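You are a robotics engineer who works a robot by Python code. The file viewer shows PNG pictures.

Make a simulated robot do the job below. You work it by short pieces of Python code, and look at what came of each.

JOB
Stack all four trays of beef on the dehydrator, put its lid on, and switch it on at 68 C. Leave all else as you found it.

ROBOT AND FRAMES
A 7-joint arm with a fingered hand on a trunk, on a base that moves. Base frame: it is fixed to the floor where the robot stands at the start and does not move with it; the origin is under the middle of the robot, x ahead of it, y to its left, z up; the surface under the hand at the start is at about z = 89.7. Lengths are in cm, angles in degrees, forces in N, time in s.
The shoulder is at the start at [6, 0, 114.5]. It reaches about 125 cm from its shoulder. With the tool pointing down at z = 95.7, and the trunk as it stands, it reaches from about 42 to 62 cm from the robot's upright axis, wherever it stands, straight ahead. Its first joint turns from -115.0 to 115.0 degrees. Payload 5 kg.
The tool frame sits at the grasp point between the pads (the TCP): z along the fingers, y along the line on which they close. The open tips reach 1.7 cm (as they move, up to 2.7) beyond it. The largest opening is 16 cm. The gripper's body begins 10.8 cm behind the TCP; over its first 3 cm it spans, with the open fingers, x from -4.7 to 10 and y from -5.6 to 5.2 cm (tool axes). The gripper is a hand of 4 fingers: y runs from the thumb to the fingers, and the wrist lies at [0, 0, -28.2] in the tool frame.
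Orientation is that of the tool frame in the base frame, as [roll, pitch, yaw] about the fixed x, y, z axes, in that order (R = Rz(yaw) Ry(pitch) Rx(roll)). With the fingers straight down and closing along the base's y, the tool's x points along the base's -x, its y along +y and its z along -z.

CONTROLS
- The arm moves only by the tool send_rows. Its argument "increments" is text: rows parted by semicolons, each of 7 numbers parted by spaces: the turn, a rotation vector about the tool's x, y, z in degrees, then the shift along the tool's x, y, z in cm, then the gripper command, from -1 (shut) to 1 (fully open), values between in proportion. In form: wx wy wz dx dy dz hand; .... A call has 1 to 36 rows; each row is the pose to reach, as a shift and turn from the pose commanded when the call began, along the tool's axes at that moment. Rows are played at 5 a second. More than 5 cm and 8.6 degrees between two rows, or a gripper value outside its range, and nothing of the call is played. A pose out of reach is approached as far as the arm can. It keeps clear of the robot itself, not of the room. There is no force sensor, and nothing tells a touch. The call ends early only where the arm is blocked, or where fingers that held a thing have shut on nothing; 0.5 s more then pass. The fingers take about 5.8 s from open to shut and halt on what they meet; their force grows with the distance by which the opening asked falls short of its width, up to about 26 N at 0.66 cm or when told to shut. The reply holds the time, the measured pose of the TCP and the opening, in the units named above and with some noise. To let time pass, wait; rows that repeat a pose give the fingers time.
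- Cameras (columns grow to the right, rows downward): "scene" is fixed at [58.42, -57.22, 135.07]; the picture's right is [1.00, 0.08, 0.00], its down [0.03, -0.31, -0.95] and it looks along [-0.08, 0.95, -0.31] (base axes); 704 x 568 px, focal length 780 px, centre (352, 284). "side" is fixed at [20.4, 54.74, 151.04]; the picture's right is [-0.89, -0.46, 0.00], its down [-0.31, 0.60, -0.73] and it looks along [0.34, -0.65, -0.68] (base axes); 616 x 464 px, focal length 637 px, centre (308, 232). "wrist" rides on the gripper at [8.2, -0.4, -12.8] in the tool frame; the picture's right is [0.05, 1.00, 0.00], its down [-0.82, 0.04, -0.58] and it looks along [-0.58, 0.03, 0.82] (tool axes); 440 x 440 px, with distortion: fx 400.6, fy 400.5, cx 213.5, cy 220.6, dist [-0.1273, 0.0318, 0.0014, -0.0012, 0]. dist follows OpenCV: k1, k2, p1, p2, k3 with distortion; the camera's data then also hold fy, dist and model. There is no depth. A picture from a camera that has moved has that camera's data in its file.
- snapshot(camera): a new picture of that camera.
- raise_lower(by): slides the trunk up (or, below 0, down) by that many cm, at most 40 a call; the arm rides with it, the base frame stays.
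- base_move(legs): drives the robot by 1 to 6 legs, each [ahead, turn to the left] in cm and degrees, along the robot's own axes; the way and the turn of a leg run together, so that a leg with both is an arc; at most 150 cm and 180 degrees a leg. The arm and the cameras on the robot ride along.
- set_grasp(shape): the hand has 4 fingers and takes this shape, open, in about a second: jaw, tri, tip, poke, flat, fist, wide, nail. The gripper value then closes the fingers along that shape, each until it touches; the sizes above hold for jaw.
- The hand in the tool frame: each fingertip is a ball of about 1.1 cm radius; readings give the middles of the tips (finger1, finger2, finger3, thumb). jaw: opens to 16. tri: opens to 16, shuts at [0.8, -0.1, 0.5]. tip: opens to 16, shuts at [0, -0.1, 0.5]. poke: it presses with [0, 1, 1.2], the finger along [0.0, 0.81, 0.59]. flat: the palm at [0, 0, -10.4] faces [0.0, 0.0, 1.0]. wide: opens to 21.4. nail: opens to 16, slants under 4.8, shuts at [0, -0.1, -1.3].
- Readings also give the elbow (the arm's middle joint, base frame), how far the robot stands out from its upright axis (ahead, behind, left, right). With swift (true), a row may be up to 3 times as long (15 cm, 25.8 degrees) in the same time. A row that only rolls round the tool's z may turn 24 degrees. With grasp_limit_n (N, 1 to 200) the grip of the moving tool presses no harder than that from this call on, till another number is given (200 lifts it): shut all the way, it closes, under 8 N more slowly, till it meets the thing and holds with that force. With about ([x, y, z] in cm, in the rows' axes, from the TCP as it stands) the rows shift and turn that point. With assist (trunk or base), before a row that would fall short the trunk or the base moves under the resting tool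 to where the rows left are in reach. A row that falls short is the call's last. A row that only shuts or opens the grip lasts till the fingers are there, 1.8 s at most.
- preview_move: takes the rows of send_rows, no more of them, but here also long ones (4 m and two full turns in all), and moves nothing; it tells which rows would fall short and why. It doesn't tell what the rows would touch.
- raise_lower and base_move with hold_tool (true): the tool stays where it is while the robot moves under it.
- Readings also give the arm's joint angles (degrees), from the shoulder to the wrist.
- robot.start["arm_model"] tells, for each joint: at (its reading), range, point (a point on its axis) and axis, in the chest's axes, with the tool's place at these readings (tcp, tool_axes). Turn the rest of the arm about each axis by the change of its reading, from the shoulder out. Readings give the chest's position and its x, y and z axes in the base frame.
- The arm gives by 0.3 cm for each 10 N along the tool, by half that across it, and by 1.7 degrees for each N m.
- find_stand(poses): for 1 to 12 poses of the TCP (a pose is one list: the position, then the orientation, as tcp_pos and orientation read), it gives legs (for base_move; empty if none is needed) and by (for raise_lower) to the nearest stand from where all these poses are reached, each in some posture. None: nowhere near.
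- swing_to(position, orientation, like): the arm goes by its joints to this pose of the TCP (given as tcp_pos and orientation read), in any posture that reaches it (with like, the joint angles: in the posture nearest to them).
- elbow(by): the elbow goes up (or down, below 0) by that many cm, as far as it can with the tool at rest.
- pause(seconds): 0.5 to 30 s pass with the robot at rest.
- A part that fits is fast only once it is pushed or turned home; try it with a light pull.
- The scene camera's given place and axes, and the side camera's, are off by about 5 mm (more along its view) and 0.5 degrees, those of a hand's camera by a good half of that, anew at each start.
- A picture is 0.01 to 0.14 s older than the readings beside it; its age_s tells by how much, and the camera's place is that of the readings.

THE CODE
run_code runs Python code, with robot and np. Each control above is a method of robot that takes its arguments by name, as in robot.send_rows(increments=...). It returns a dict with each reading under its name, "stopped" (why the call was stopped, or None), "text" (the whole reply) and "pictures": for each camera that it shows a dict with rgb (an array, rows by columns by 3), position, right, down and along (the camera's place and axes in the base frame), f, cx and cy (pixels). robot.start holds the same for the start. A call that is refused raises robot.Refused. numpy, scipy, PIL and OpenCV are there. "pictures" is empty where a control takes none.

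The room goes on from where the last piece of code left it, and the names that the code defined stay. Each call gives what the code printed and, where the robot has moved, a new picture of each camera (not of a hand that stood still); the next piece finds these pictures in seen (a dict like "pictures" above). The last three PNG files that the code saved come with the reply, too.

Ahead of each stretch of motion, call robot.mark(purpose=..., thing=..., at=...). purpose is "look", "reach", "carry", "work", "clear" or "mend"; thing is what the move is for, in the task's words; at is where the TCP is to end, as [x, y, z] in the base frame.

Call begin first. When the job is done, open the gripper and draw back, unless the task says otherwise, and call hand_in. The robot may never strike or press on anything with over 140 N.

Request:
begin()

```text
The code runs in /workdir/runs/start0.
time_s: 0.0
tcp_pos: [73.68, -2.72, 107.82]
orientation: [-180.0, 0.0, -180.0]
grip_width: 16.0
shape: jaw
fingertips: [[3.02, 8.96, 0.72], [-0.01, 8.99, 0.68], [-3.01, 9.06, 0.72], [0.05, -9.26, 0.38]]
joint angles: [13.6, 27.6, 15.1, 95.5, -8.2, 58.0, -85.7]
elbow: [32.53, -5.12, 156.82]
trunk travel left (down, up): [-50.0, 49.0]
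robot x, y, heading: [-0.18, -0.15, 0.1]
stands out: [79.0, 31.0, 35.0, 35.0]
chest position: [0.0, 0.0, 114.49]
chest axes: [[1.0, 0.0, -0.0001], [0.0, 1.0, 0.0], [0.0001, 0.0, 1.0]]
at 0 s; pictures: scene, wrist, side
```

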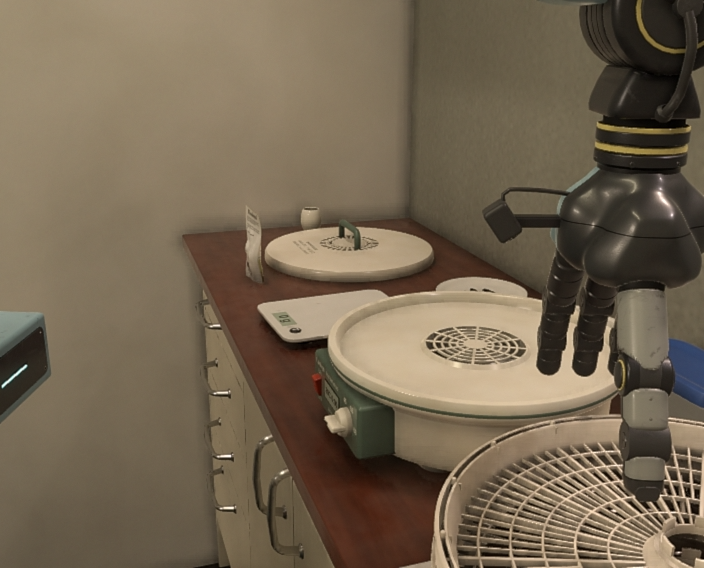

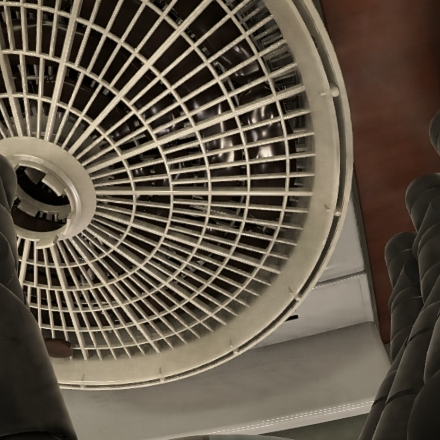

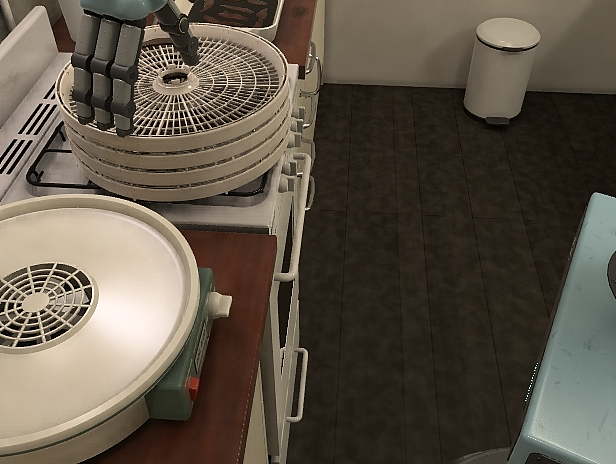

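```python
from PIL import Image
import json
print(robot.start.keys())
for k,v in robot.start.items():
    if k not in('pictures',): print(k, v)
P=robot.start['pictures']
for c in P:
    print(c,{k:v for k,v in P[c].items() if k!='rgb'})
def save(p,name,box=None,s=2):
    im=Image.fromarray(p['rgb'] if isinstance(p,dict) else p)
    if box: im=im.crop(box)
    im=im.resize((int(im.width*s),int(im.height*s)),Image.LANCZOS)
    im.save(name)
save(P['scene'],'a.png',s=2);save(P['side'],'b.png',s=2.3);save(P['wrist'],'c.png',s=2.5)
```

```text
dict_keys(['stopped', 'text', 'time_s', 'tcp_pos', 'orientation', 'grip_width', 'shape', 'fingertips', 'joint angles', 'elbow', 'trunk travel left (down, up)', 'robot x, y, heading', 'stands out', 'chest position', 'chest axes', 'pictures', 'arm_model'])
stopped None
text time_s: 0.0
tcp_pos: [73.68, -2.72, 107.82]
orientation: [-180.0, 0.0, -180.0]
grip_width: 16.0
shape: jaw
fingertips: [[3.02, 8.96, 0.72], [-0.01, 8.99, 0.68], [-3.01, 9.06, 0.72], [0.05, -9.26, 0.38]]
joint angles: [13.6, 27.6, 15.1, 95.5, -8.2, 58.0, -85.7]
elbow: [32.53, -5.12, 156.82]
trunk travel left (down, up): [-50.0, 49.0]
robot x, y, heading: [-0.18, -0.15, 0.1]
stands out: [79.0, 31.0, 35.0, 35.0]
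chest position: [0.0, 0.0, 114.49]
chest axes: [[1.0, 0.0, -0.0001], [0.0, 1.0, 0.0], [0.0001, 0.0, 1.0]]
time_s 0.0
tcp_pos [73.68, -2.72, 107.82]
orientation [-180.0, 0.0, -180.0]
grip_width 16.0
shape jaw
fingertips [[3.02, 8.96, 0.72], [-0.01, 8.99, 0.68], [-3.01, 9.06, 0.72], [0.05, -9.26, 0.38]]
joint angles [13.6, 27.6, 15.1, 95.5, -8.2, 58.0, -85.7]
elbow [32.53, -5.12, 156.82]
trunk travel left (down, up) [-50.0, 49.0]
robot x, y, heading [-0.18, -0.15, 0.1]
stands out [79.0, 31.0, 35.0, 35.0]
chest position [0.0, 0.0, 114.49]
chest axes [[1.0, 0.0, -0.0001], [0.0, 1.0, 0.0], [0.0001, 0.0, 1.0]]
arm_model {'at': [13.58, 27.59, 15.12, 95.47, -8.21, 58.02, -85.74], 'range': [[-112.0, 112.0], [-18.0, 155.0], [-147.0, 147.0], [2.0, 147.0], [-164.0, 164.0], [-115.0, 115.0], [-172.0, 172.0]], 'point': [[5.99, 0.0, -9.99], [5.99, -0.01, 0.01], [12.73, -1.63, 13.28], [32.32, -5.21, 42.32], [47.09, -4.73, 38.14], [73.6, -2.76, 21.55], [73.6, -2.76, 14.55]], 'axis': [[0.0001, 0.0, -1.0], [0.2348, 0.9721, 0.0001], [0.4501, -0.1088, 0.8863], [0.0019, 0.9927, 0.1209], [0.846, 0.0629, -0.5295], [-0.0743, 0.9972, -0.0003], [0.0002, -0.0003, -1.0]], 'slides': [False, False, False, False, False, False, False], 'tcp': [73.61, -2.76, -6.62], 'tool_axes': [[-1.0, 0.0, -0.0002], [0.0, 1.0, -0.0003], [0.0002, -0.0003, -1.0]]}
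scene {'position': array([ 58.42, -57.22, 135.07]), 'right': array([0.9965, 0.0834, 0.    ]), 'down': array([ 0.026 , -0.3106, -0.9502]), 'along': array([-0.0793,  0.9469, -0.3117]), 'f': 780.3, 'cx': 352.0, 'cy': 284.0, 'age_s': 0.109}
wrist {'position': array([ 65.49,  -3.26, 120.58]), 'right': array([-5.120e-02,  9.987e-01,  6.000e-04]), 'down': array([0.8147, 0.0414, 0.5783]), 'along': array([ 0.5776,  0.0301, -0.8158]), 'f': 400.6, 'cx': 213.5, 'cy': 220.6, 'fy': 400.5, 'dist': array([-0.1273,  0.0318,  0.0014, -0.0012,  0.    ]), 'model': 'radial', 'age_s': 0.035}
side {'position': array([ 20.4 ,  54.74, 151.04]), 'right': array([-0.8878, -0.4603,  0.    ]), 'down': array([-0.3122,  0.6021, -0.7348]), 'along': array([ 0.3382, -0.6524, -0.6782]), 'f': 637.4, 'cx': 308.0, 'cy': 232.0, 'age_s': 0.061}
at 0 s; pictures: a.png, b.png, c.png
```

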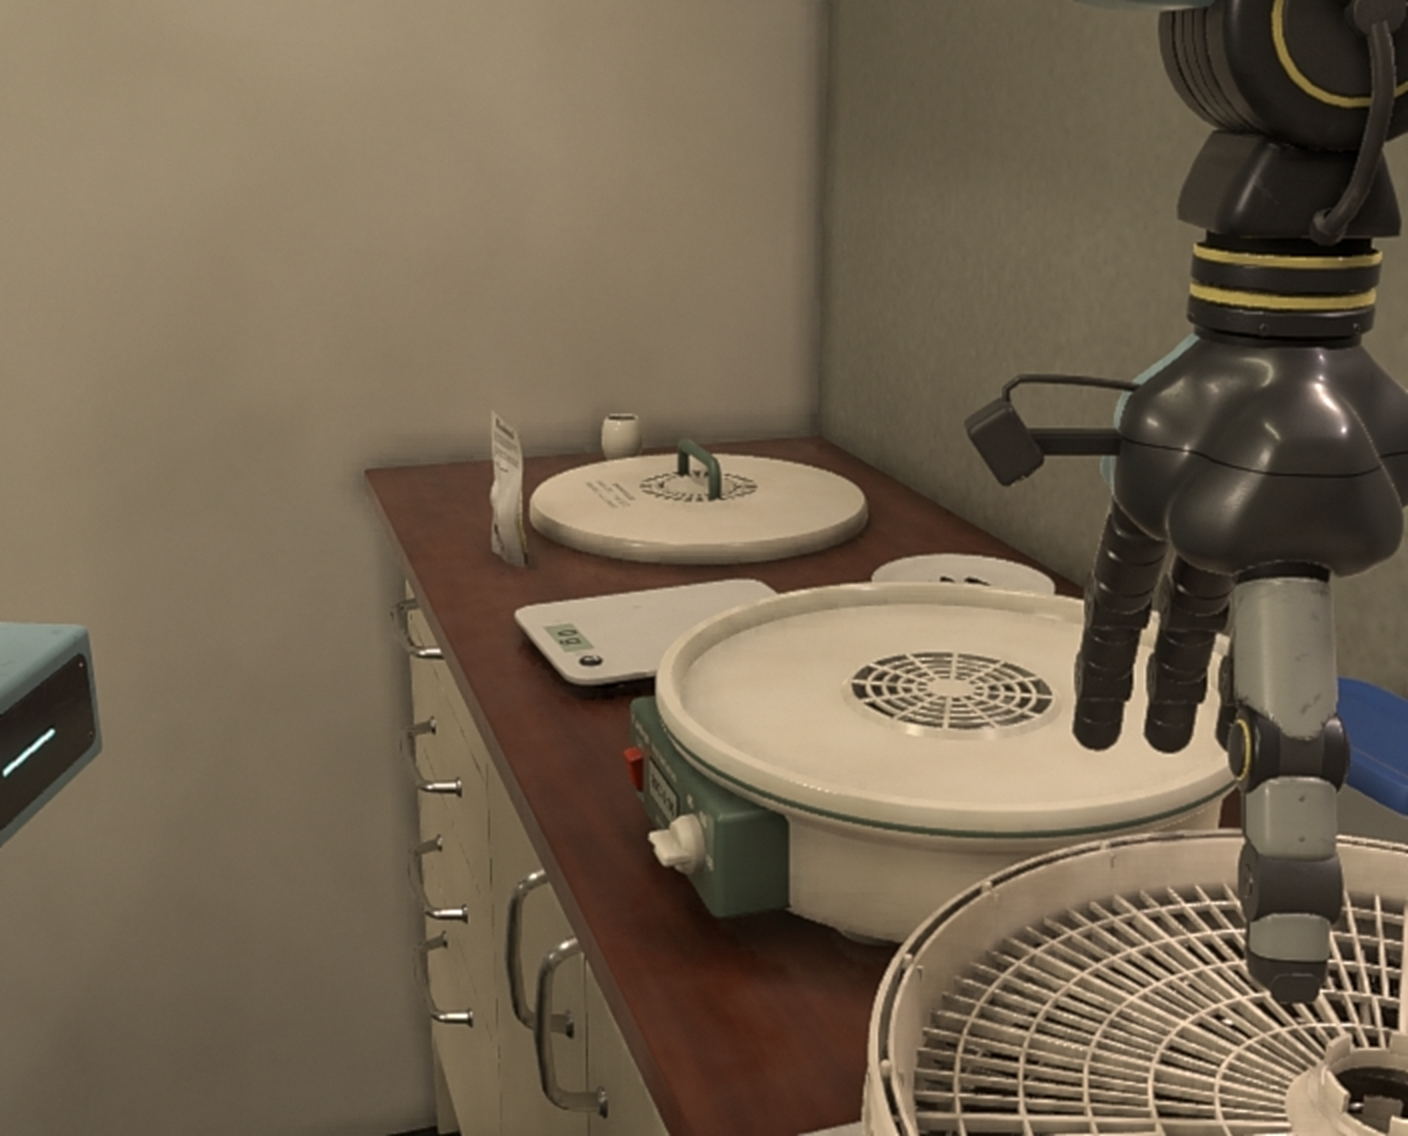

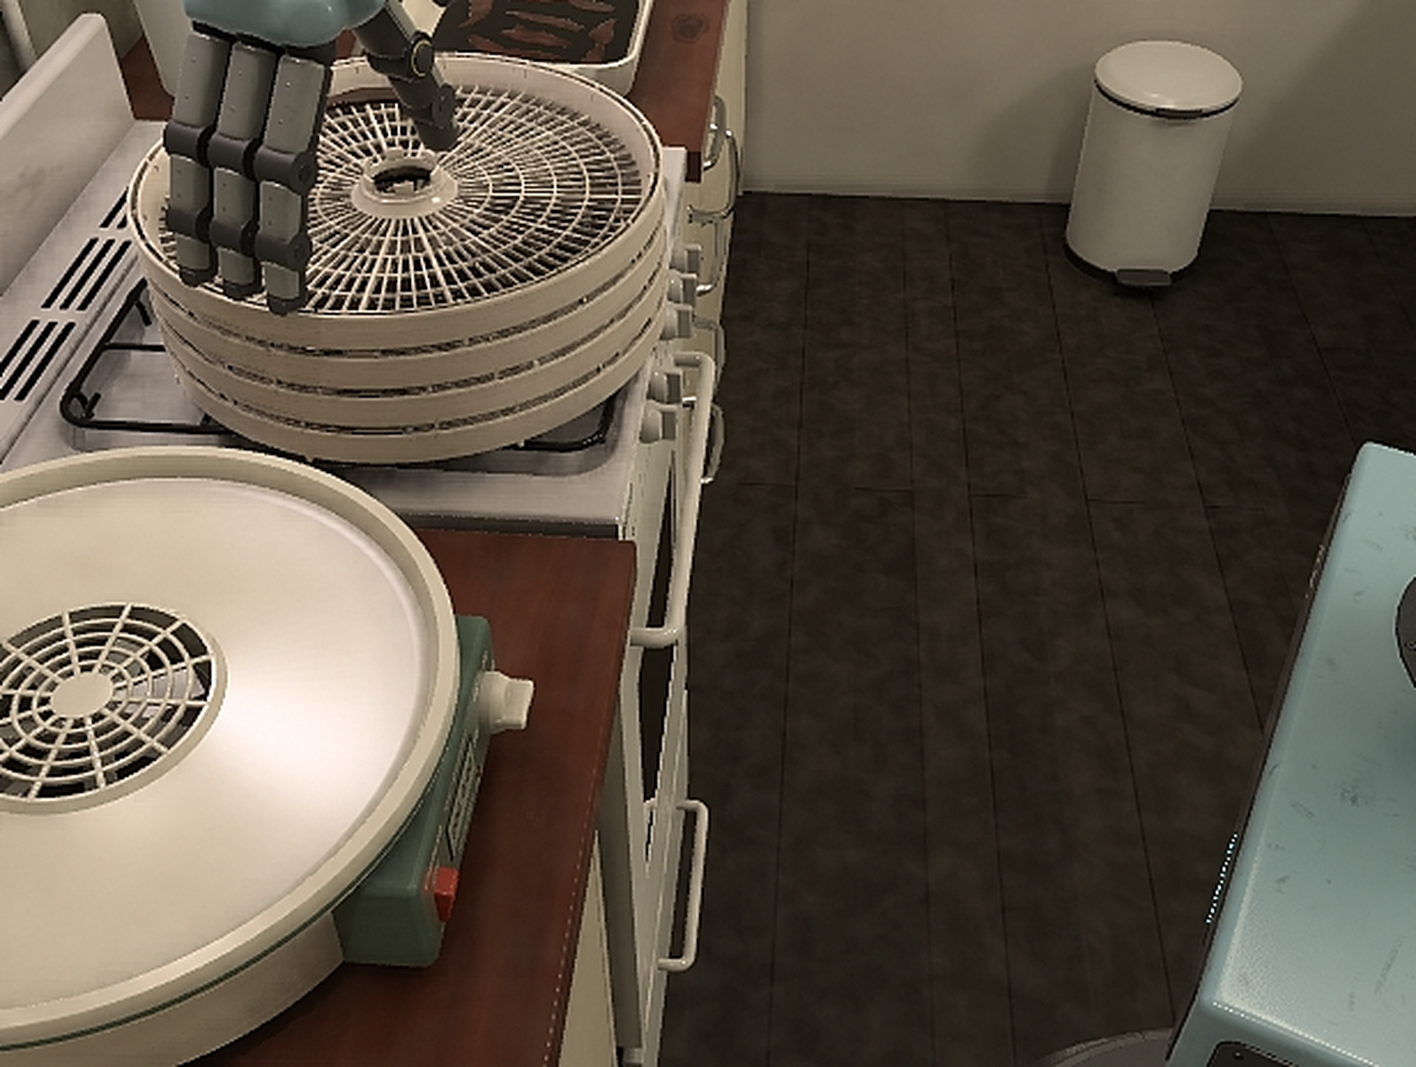

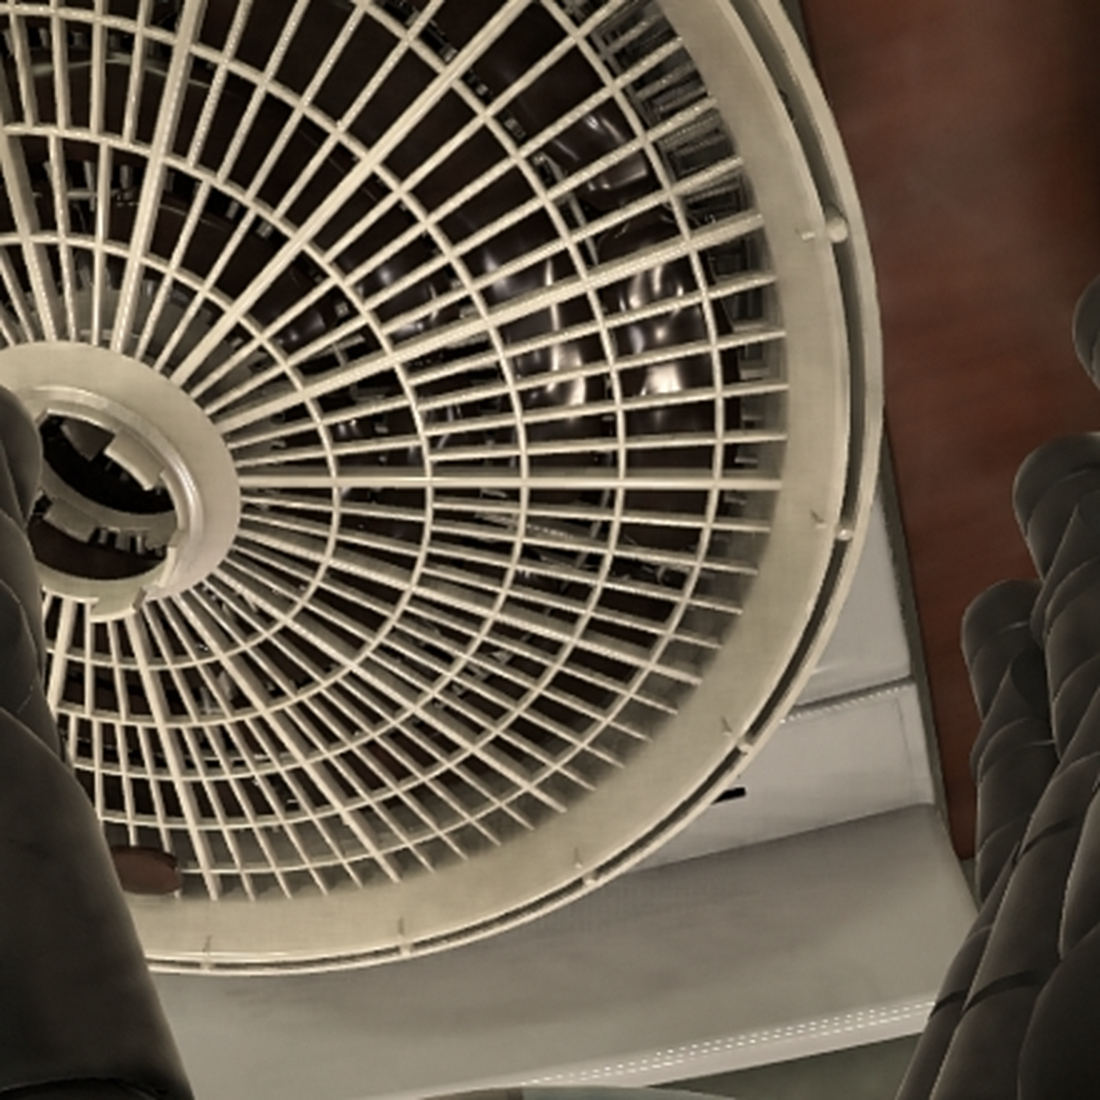

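```python
import cv2
from scipy.spatial.transform import Rotation as Rot
from scipy.optimize import least_squares
from PIL import ImageDraw
def K_(c): return np.array([[c['f'],0,c['cx']],[0,c.get('fy',c['f']),c['cy']],[0,0,1.]])
def ray(c,uv):
    uv=np.atleast_2d(np.array(uv,float))
    if 'dist' in c:
        n=cv2.undistortPoints(uv.reshape(-1,1,2),K_(c),np.array(c['dist'],float)).reshape(-1,2)
    else: n=(uv-[c['cx'],c['cy']])/c['f']
    d=n[:,:1]*np.array(c['right'])+n[:,1:]*np.array(c['down'])+np.array(c['along'])
    return d/np.linalg.norm(d,axis=1,keepdims=True)
def onz(c,uv,z):
    d=ray(c,uv);o=np.array(c['position']);t=(z-o[2])/d[:,2];return o+d*t[:,None]
def proj(c,X):
    X=np.atleast_2d(np.array(X,float))-np.array(c['position'])
    q=np.stack([X@np.array(c['right']),X@np.array(c['down']),X@np.array(c['along'])],1)
    if 'dist' in c:
        return cv2.projectPoints(q,np.zeros(3),np.zeros(3),K_(c),np.array(c['dist'],float))[0].reshape(-1,2)
    return q[:,:2]/q[:,2:]*c['f']+[c['cx'],c['cy']]
def tri(obs):
    A=np.zeros((3,3));b=np.zeros(3)
    for c,uv in obs:
        d=ray(c,uv)[0];M=np.eye(3)-np.outer(d,d);A+=M;b+=M@np.array(c['position'])
    X=np.linalg.solve(A,b)
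    return X,[np.round(proj(c,X)[0]-uv,1) for c,uv in obs]
def zoom(p,name,box,s=6,step=10,pts=None,lines=None,gamma=1.0):
    a=p['rgb'] if isinstance(p,dict) else p
    if gamma!=1: a=(255*(a/255.)**gamma).astype(np.uint8)
    im=Image.fromarray(a).crop(box);im=im.resize((int(im.width*s),int(im.height*s)),Image.BICUBIC)
    d=ImageDraw.Draw(im)
    if step:
        for u in range((box[0]//step+1)*step,box[2],step):
            x=(u+.5-box[0])*s;d.line([x,0,x,8],fill=(255,255,0));d.text((x+2,8),str(u),fill=(255,255,0))
        for v in range((box[1]//step+1)*step,box[3],step):
            y=(v+.5-box[1])*s;d.line([0,y,8,y],fill=(255,255,0));d.text((10,y-4),str(v),fill=(255,255,0))
    cols=[(255,0,0),(0,255,0),(0,160,255),(255,0,255),(0,255,255),(255,160,0)]
    if pts is not None:
        for i,pp in enumerate(pts):
            for u,v in np.atleast_2d(pp):
                x=(u+.5-box[0])*s;y=(v+.5-box[1])*s
                if abs(x)<1e4 and abs(y)<1e4: d.ellipse([x-1.5,y-1.5,x+1.5,y+1.5],fill=cols[i%6])
    im.save(name)
def avg(cam,n=6):
    L=[robot.snapshot(camera=cam)['pictures'][cam] for i in range(n)]
    c=dict(L[-1]);c['rgb']=np.mean([l['rgb'] for l in L],0).round().astype(np.uint8)
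    for k in('position','right','down','along'): c[k]=np.mean([l[k] for l in L],0)
    return c
S0={c:avg(c) for c in('scene','side','wrist')}
zoom(S0['side'],'a.png',(40,0,320,220),5)
zoom(S0['scene'],'b.png',(560,440,704,568),8)
zoom(S0['wrist'],'c.png',(0,110,140,380),5)
```

```text
at 0 s; pictures: a.png, b.png, c.png
```

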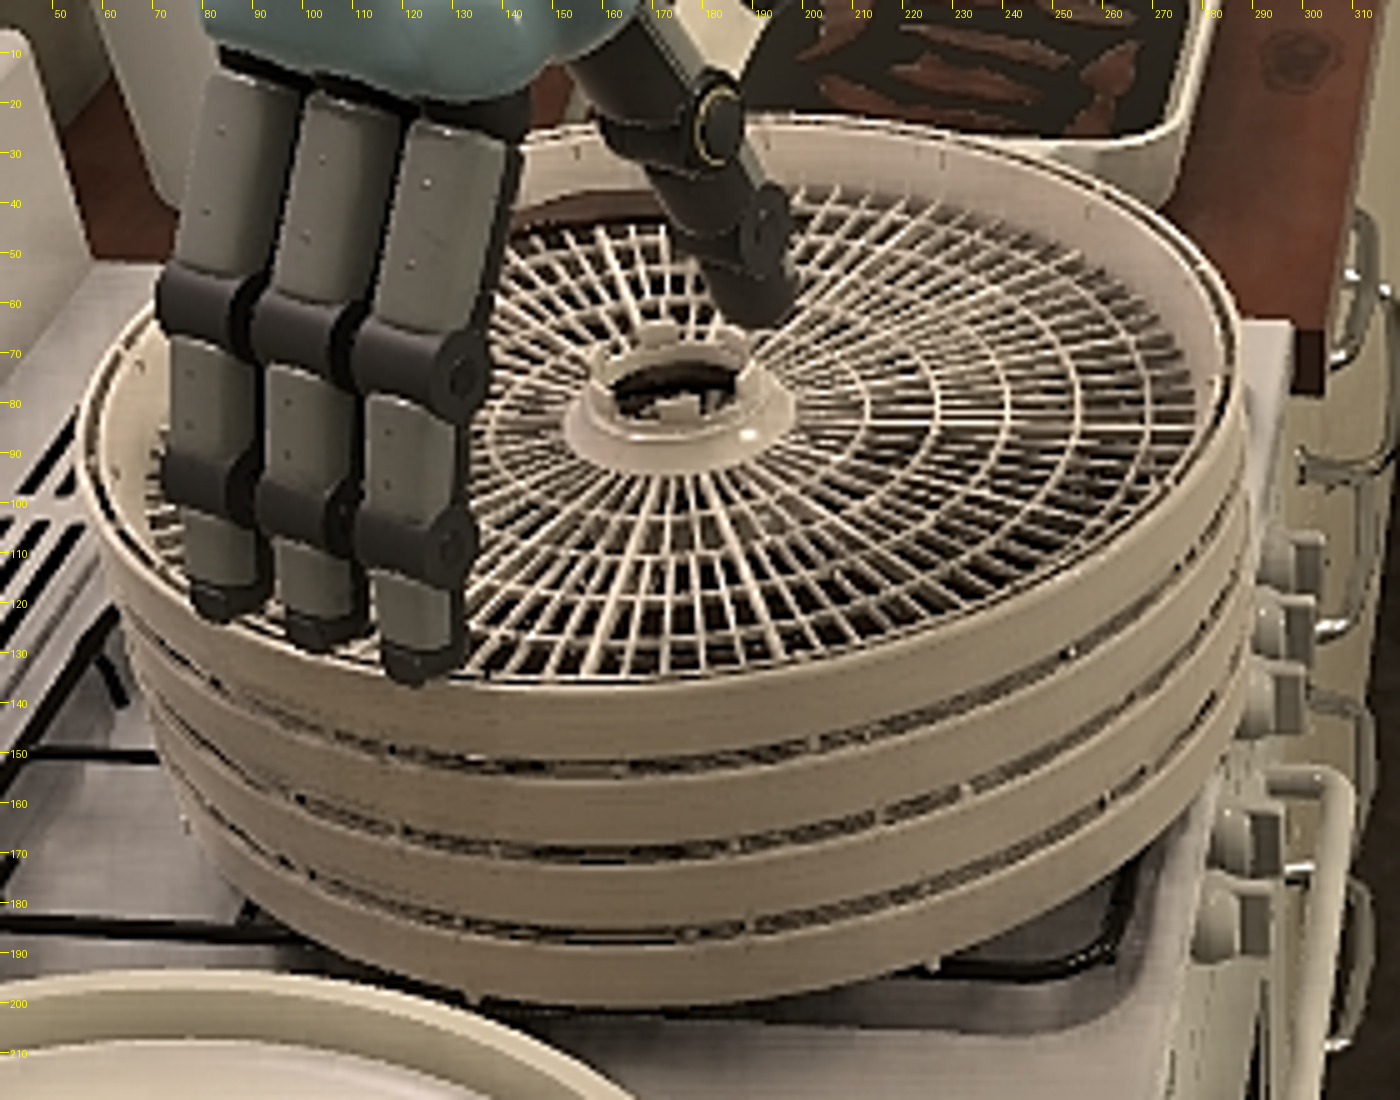

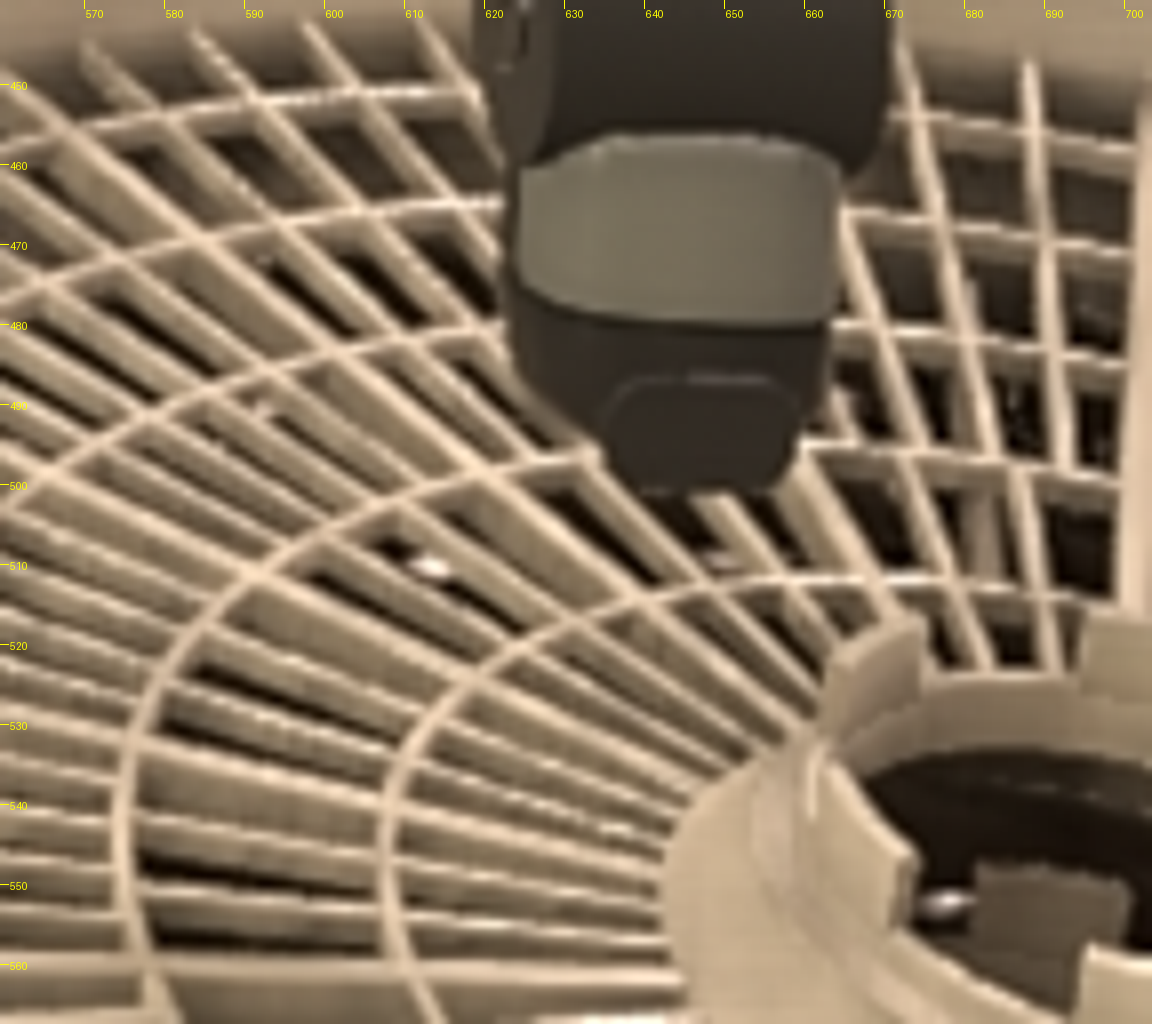

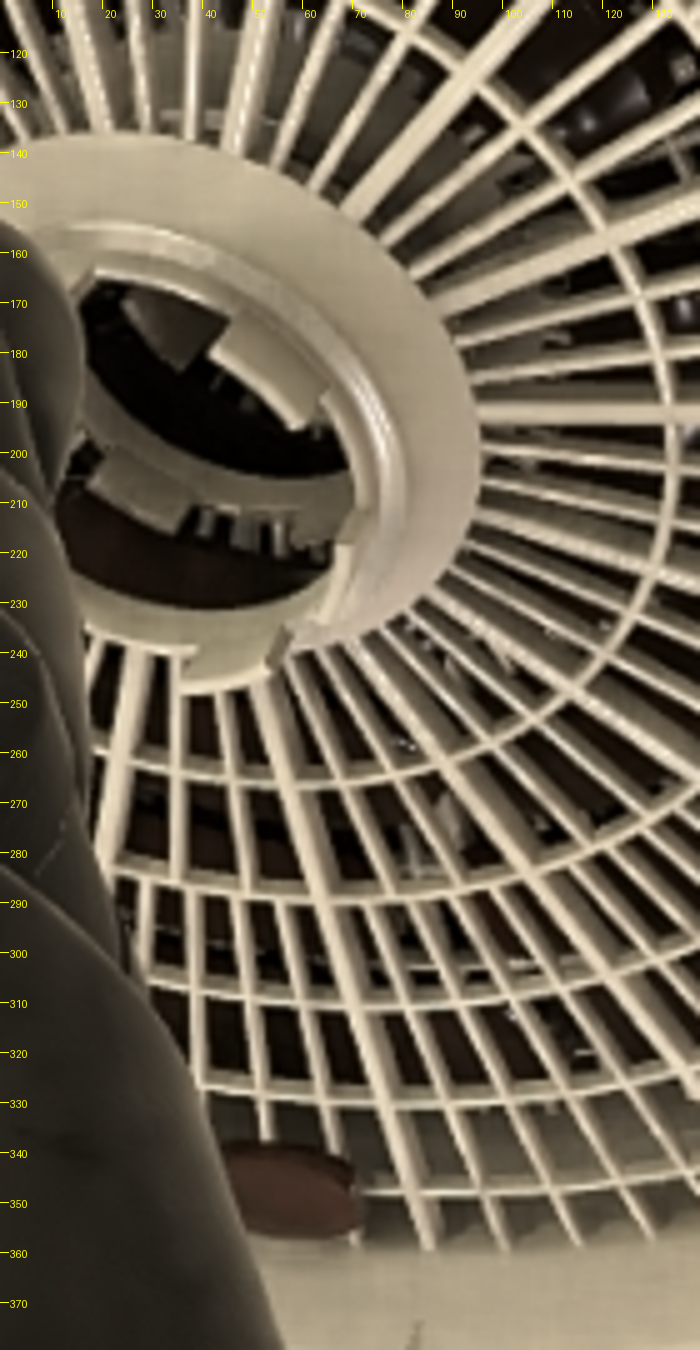

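```python
def circ(cx,cy,z,r,n=720):
    t=np.linspace(0,2*np.pi,n,endpoint=False);return np.stack([cx+r*np.cos(t),cy+r*np.sin(t),np.full(n,z)],1)
def cdist(c,uv,p):
    X=onz(c,uv,p[2]);v=X[:,:2]-p[:2];rr=np.linalg.norm(v,axis=1,keepdims=True);u=v/rr
    Y=np.c_[p[:2]+u*p[3],np.full(len(X),p[2])];T=np.c_[-u[:,1],u[:,0],np.zeros(len(X))]
    a=proj(c,Y);t=proj(c,Y+0.05*T)-a;t/=np.linalg.norm(t,axis=1,keepdims=True)
    e=np.array(uv,float)-a
    return e[:,0]*t[:,1]-e[:,1]*t[:,0]
def fitc(obs,p0,fix={}):
    def full(q):
        p=np.array(q,float)
        for k,v in fix.items(): p[k]=v
        return p
    r=least_squares(lambda q:np.concatenate([cdist(c,uv,full(q)) for c,uv in obs]),p0)
    return full(r.x),np.sqrt(np.mean(r.fun**2))
def zz(pts,box,s): return np.array(pts,float)/s+np.array(box[:2])-0.5
side_tr=zz([(77,450),(100,365),(150,305),(560,127),(790,114),(1000,140),(1130,192),(1220,280),(1243,370),(1200,470),(1100,555),(950,622),(750,672),(550,688),(250,645),(150,585),(100,525)],(40,0),5)
wr_tr=zz([(783,0),(835,110),(870,230),(884,380),(870,520),(820,680),(740,790),(600,890),(420,958),(250,977)],(0,0),2.5)
sc_tr=zz([(866,1100),(872,1020),(905,940),(985,880),(1100,843),(1220,829),(1380,836)],(0,0),2)
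print(fitc([(S0['side'],side_tr),(S0['wrist'],wr_tr),(S0['scene'],sc_tr)],[76,-12,103,17]))
print(fitc([(S0['side'],side_tr),(S0['wrist'],wr_tr)],[76,-12,103,17]))
print(fitc([(S0['side'],side_tr),(S0['scene'],sc_tr)],[76,-12,103,17]))
print(fitc([(S0['wrist'],wr_tr),(S0['scene'],sc_tr)],[76,-12,103,17]))
zoom(S0['side'],'a.png',(0,180,290,464),4)
zoom(S0['scene'],'b.png',(300,270,640,490),4)
zoom(S0['scene'],'c.png',(230,190,450,300),6)
```

```text
(array([ 77.4129093 , -12.87879216, 103.76205042,  17.18022238]), np.float64(2.6123614111685813))
(array([ 77.53200885, -12.61917394, 103.74455608,  16.97033684]), np.float64(2.31980945855014))
(array([ 77.64919157, -12.87723235, 103.8354093 ,  17.40096864]), np.float64(2.338437252168688))
(array([ 77.23094049, -12.95095778, 103.74934057,  17.17439219]), np.float64(1.8266894226081294))
at 0 s; pictures: a.png, b.png, c.png
```

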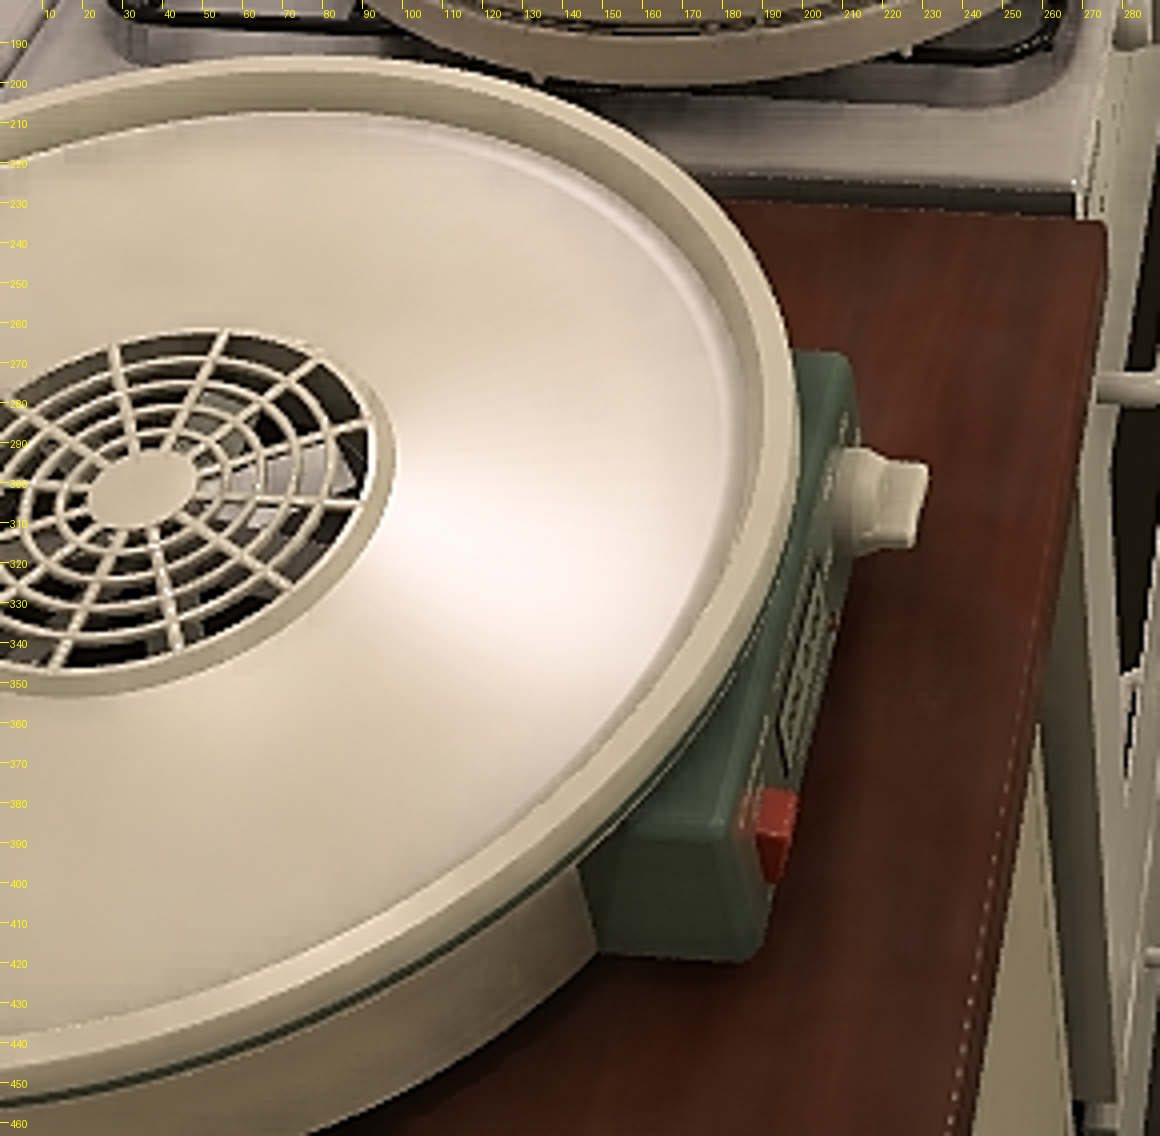

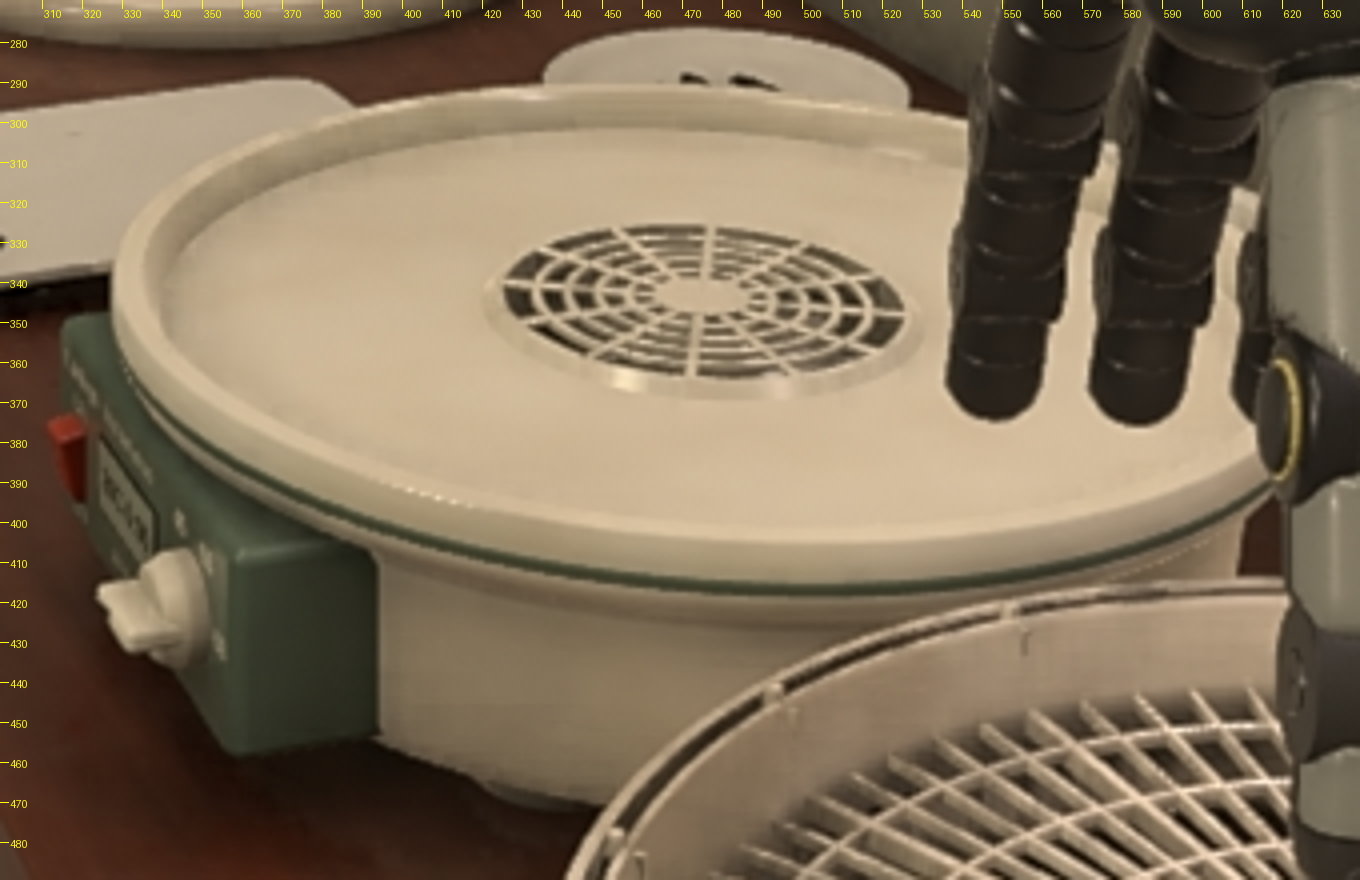

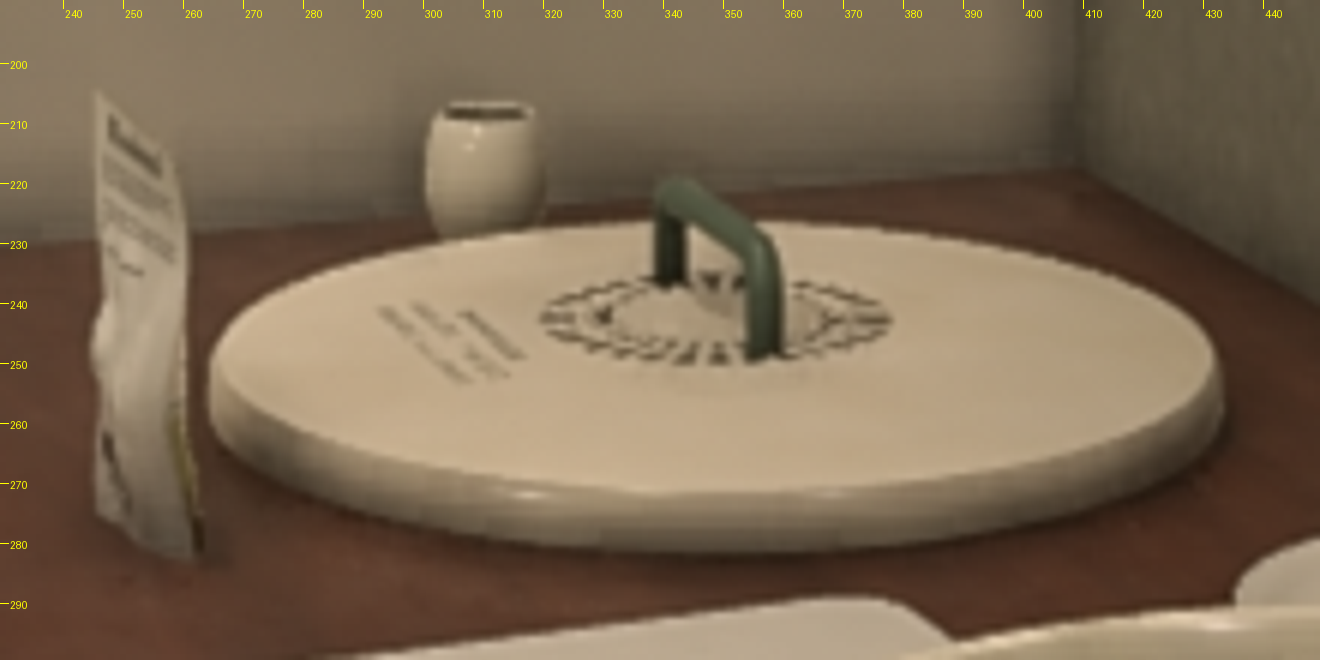

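```python
sd,sc,wr=S0['side'],S0['scene'],S0['wrist']
A=lambda p: zz([p],(0,180),4)[0]
B=lambda p: zz([p],(300,270),4)[0]
C=lambda p: zz([p],(230,190),6)[0]
print('grille c',tri([(sd,A((143,488))),(sc,B((702,296)))]))
print('knob tip',tri([(sd,A((920,505))),(sc,B((115,615)))]))
print('rocker top',tri([(sd,A((790,812))),(sc,B((52,428)))]))
side_b=zz([(0,101),(150,68),(320,55),(480,75),(620,130),(730,225),(785,330),(797,420)],(0,180),4)
sc_b=zz([(112,300),(130,230),(200,170),(330,120),(500,90),(650,83),(800,91),(950,118)],(300,270),4)
print(fitc([(sd,side_b),(sc,sc_b)],[66,30,100,17]))
# inner top edge
side_bi=zz([(0,117),(150,83),(320,70),(480,91),(620,150),(720,245),(765,380),(750,510),(670,670),(540,805),(350,935),(150,1012),(0,1037)],(0,180),4)
sc_bi=zz([(140,300),(160,230),(330,130),(500,100),(650,94),(800,102),(200,390),(330,457),(500,502),(700,523),(900,523),(1100,495)],(300,270),4)
print(fitc([(sd,side_bi),(sc,sc_bi)],[66,30,100,17]))
print('counter edge scene',onz(sc,[(183,235),(250,381),(339,567)],89.7))
print('counter back corner',onz(sc,[(410,218),(540,292)],89.7))
print('counter edge side',onz(sd,[A((1105,225)),A((965,1130)),A((730,200))],89.7))
for z in (87,88,89,90):
    print(z,onz(sc,[(339,567),(183,235)],z)[:,:2].round(1).tolist(),onz(sd,[A((1105,225)),A((958,1130))],z)[:,:2].round(1).tolist())
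lid_b=zz([(209,410),(240,455),(330,503),(500,538),(720,551),(950,532),(1120,492),(1200,448),(1224,405)],(230,190),6)
for z in (88,89,89.7,90.5): print(fitc([(sc,lid_b)],[50,90,z,17],fix={2:z}))
```

```text
grille c (array([ 65.96369039,  28.58471329, 100.07752302]), [array([2.6, 1.6]), array([ 2.1, -1.6])])
knob tip (array([50.0436178 , 16.35876686, 95.3843846 ]), [array([2.8, 0.9]), array([ 2.9, -1.1])])
rocker top (array([47.07853337, 26.83794095, 95.88411651]), [array([4.1, 1.4]), array([ 3.4, -1.3])])
(array([ 66.90146198,  29.43554593, 100.08913273,  18.35890624]), np.float64(1.3340818076627745))
(array([ 66.18647038,  28.33448159, 100.68028978,  16.38607019]), np.float64(2.1934509280305448))
counter edge scene [[  4.99832884 113.49816984  89.7       ]
 [ 36.64076138  37.50431168  89.7       ]
 [ 52.44235411   0.35400168  89.7       ]]
counter back corner [[ 56.96298522 134.86128631  89.7       ]
 [ 81.1523297   78.81712831  89.7       ]]
counter edge side [[54.66678497 -1.48133675 89.7       ]
 [41.15655222 29.60353273 89.7       ]
 [67.17112641  3.53201611 89.7       ]]
87 [[52.1, 3.8], [1.8, 123.7]] [[56.2, -4.0], [42.2, 28.6]]
88 [[52.2, 2.5], [3.0, 119.9]] [[55.6, -3.0], [41.9, 29.0]]
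89 [[52.4, 1.2], [4.2, 116.1]] [[55.1, -2.1], [41.6, 29.4]]
90 [[52.5, -0.0], [5.4, 112.4]] [[54.5, -1.2], [41.2, 29.8]]
(array([ 44.08767114, 105.79294609,  88.        ,  18.32373344]), np.float64(0.26155948558961034))
(array([ 44.39216077, 102.32974319,  89.        ,  17.93444629]), np.float64(0.2615594855892333))
(array([44.60530354, 99.90550149, 89.7       , 17.66194555]), np.float64(0.26155948558912023))
(array([44.84889527, 97.13493946, 90.5       , 17.35051606]), np.float64(0.26155948558918346))
at 0 s; pictures: none, as the robot has not moved
```

```python
def pose(r): return np.array(r['tcp_pos'],float),Rot.from_euler('xyz',r['orientation'],degrees=True).as_matrix()
def tips(r):
    p,R=pose(r);return p+np.array(r['fingertips'])@R.T
T0=tips(robot.start);print(T0)
def ballpts(c,X,r=1.1,n=40):
    d=X-np.array(c['position']);d/=np.linalg.norm(d);a=np.cross(d,[0.1,0.2,1]);a/=np.linalg.norm(a);b=np.cross(d,a)
    t=np.linspace(0,2*np.pi,n,endpoint=False)
    return proj(c,X+r*(np.outer(np.cos(t),a)+np.outer(np.sin(t),b)))
zoom(sd,'a.png',(60,20,220,150),8,pts=[ballpts(sd,t) for t in T0],gamma=.7)
zoom(sc,'b.png',(520,330,704,520),6,pts=[ballpts(sc,t) for t in T0],gamma=.7)
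zoom(wr,'c.png',(0,0,440,440),2.6,step=20,pts=[ballpts(wr,t) for t in T0],gamma=.6)
```

```text
[[ 70.66   6.24 107.1 ]
 [ 73.69   6.27 107.14]
 [ 76.69   6.34 107.1 ]
 [ 73.63 -11.98 107.44]]
at 0 s; pictures: a.png, b.png, c.png
```

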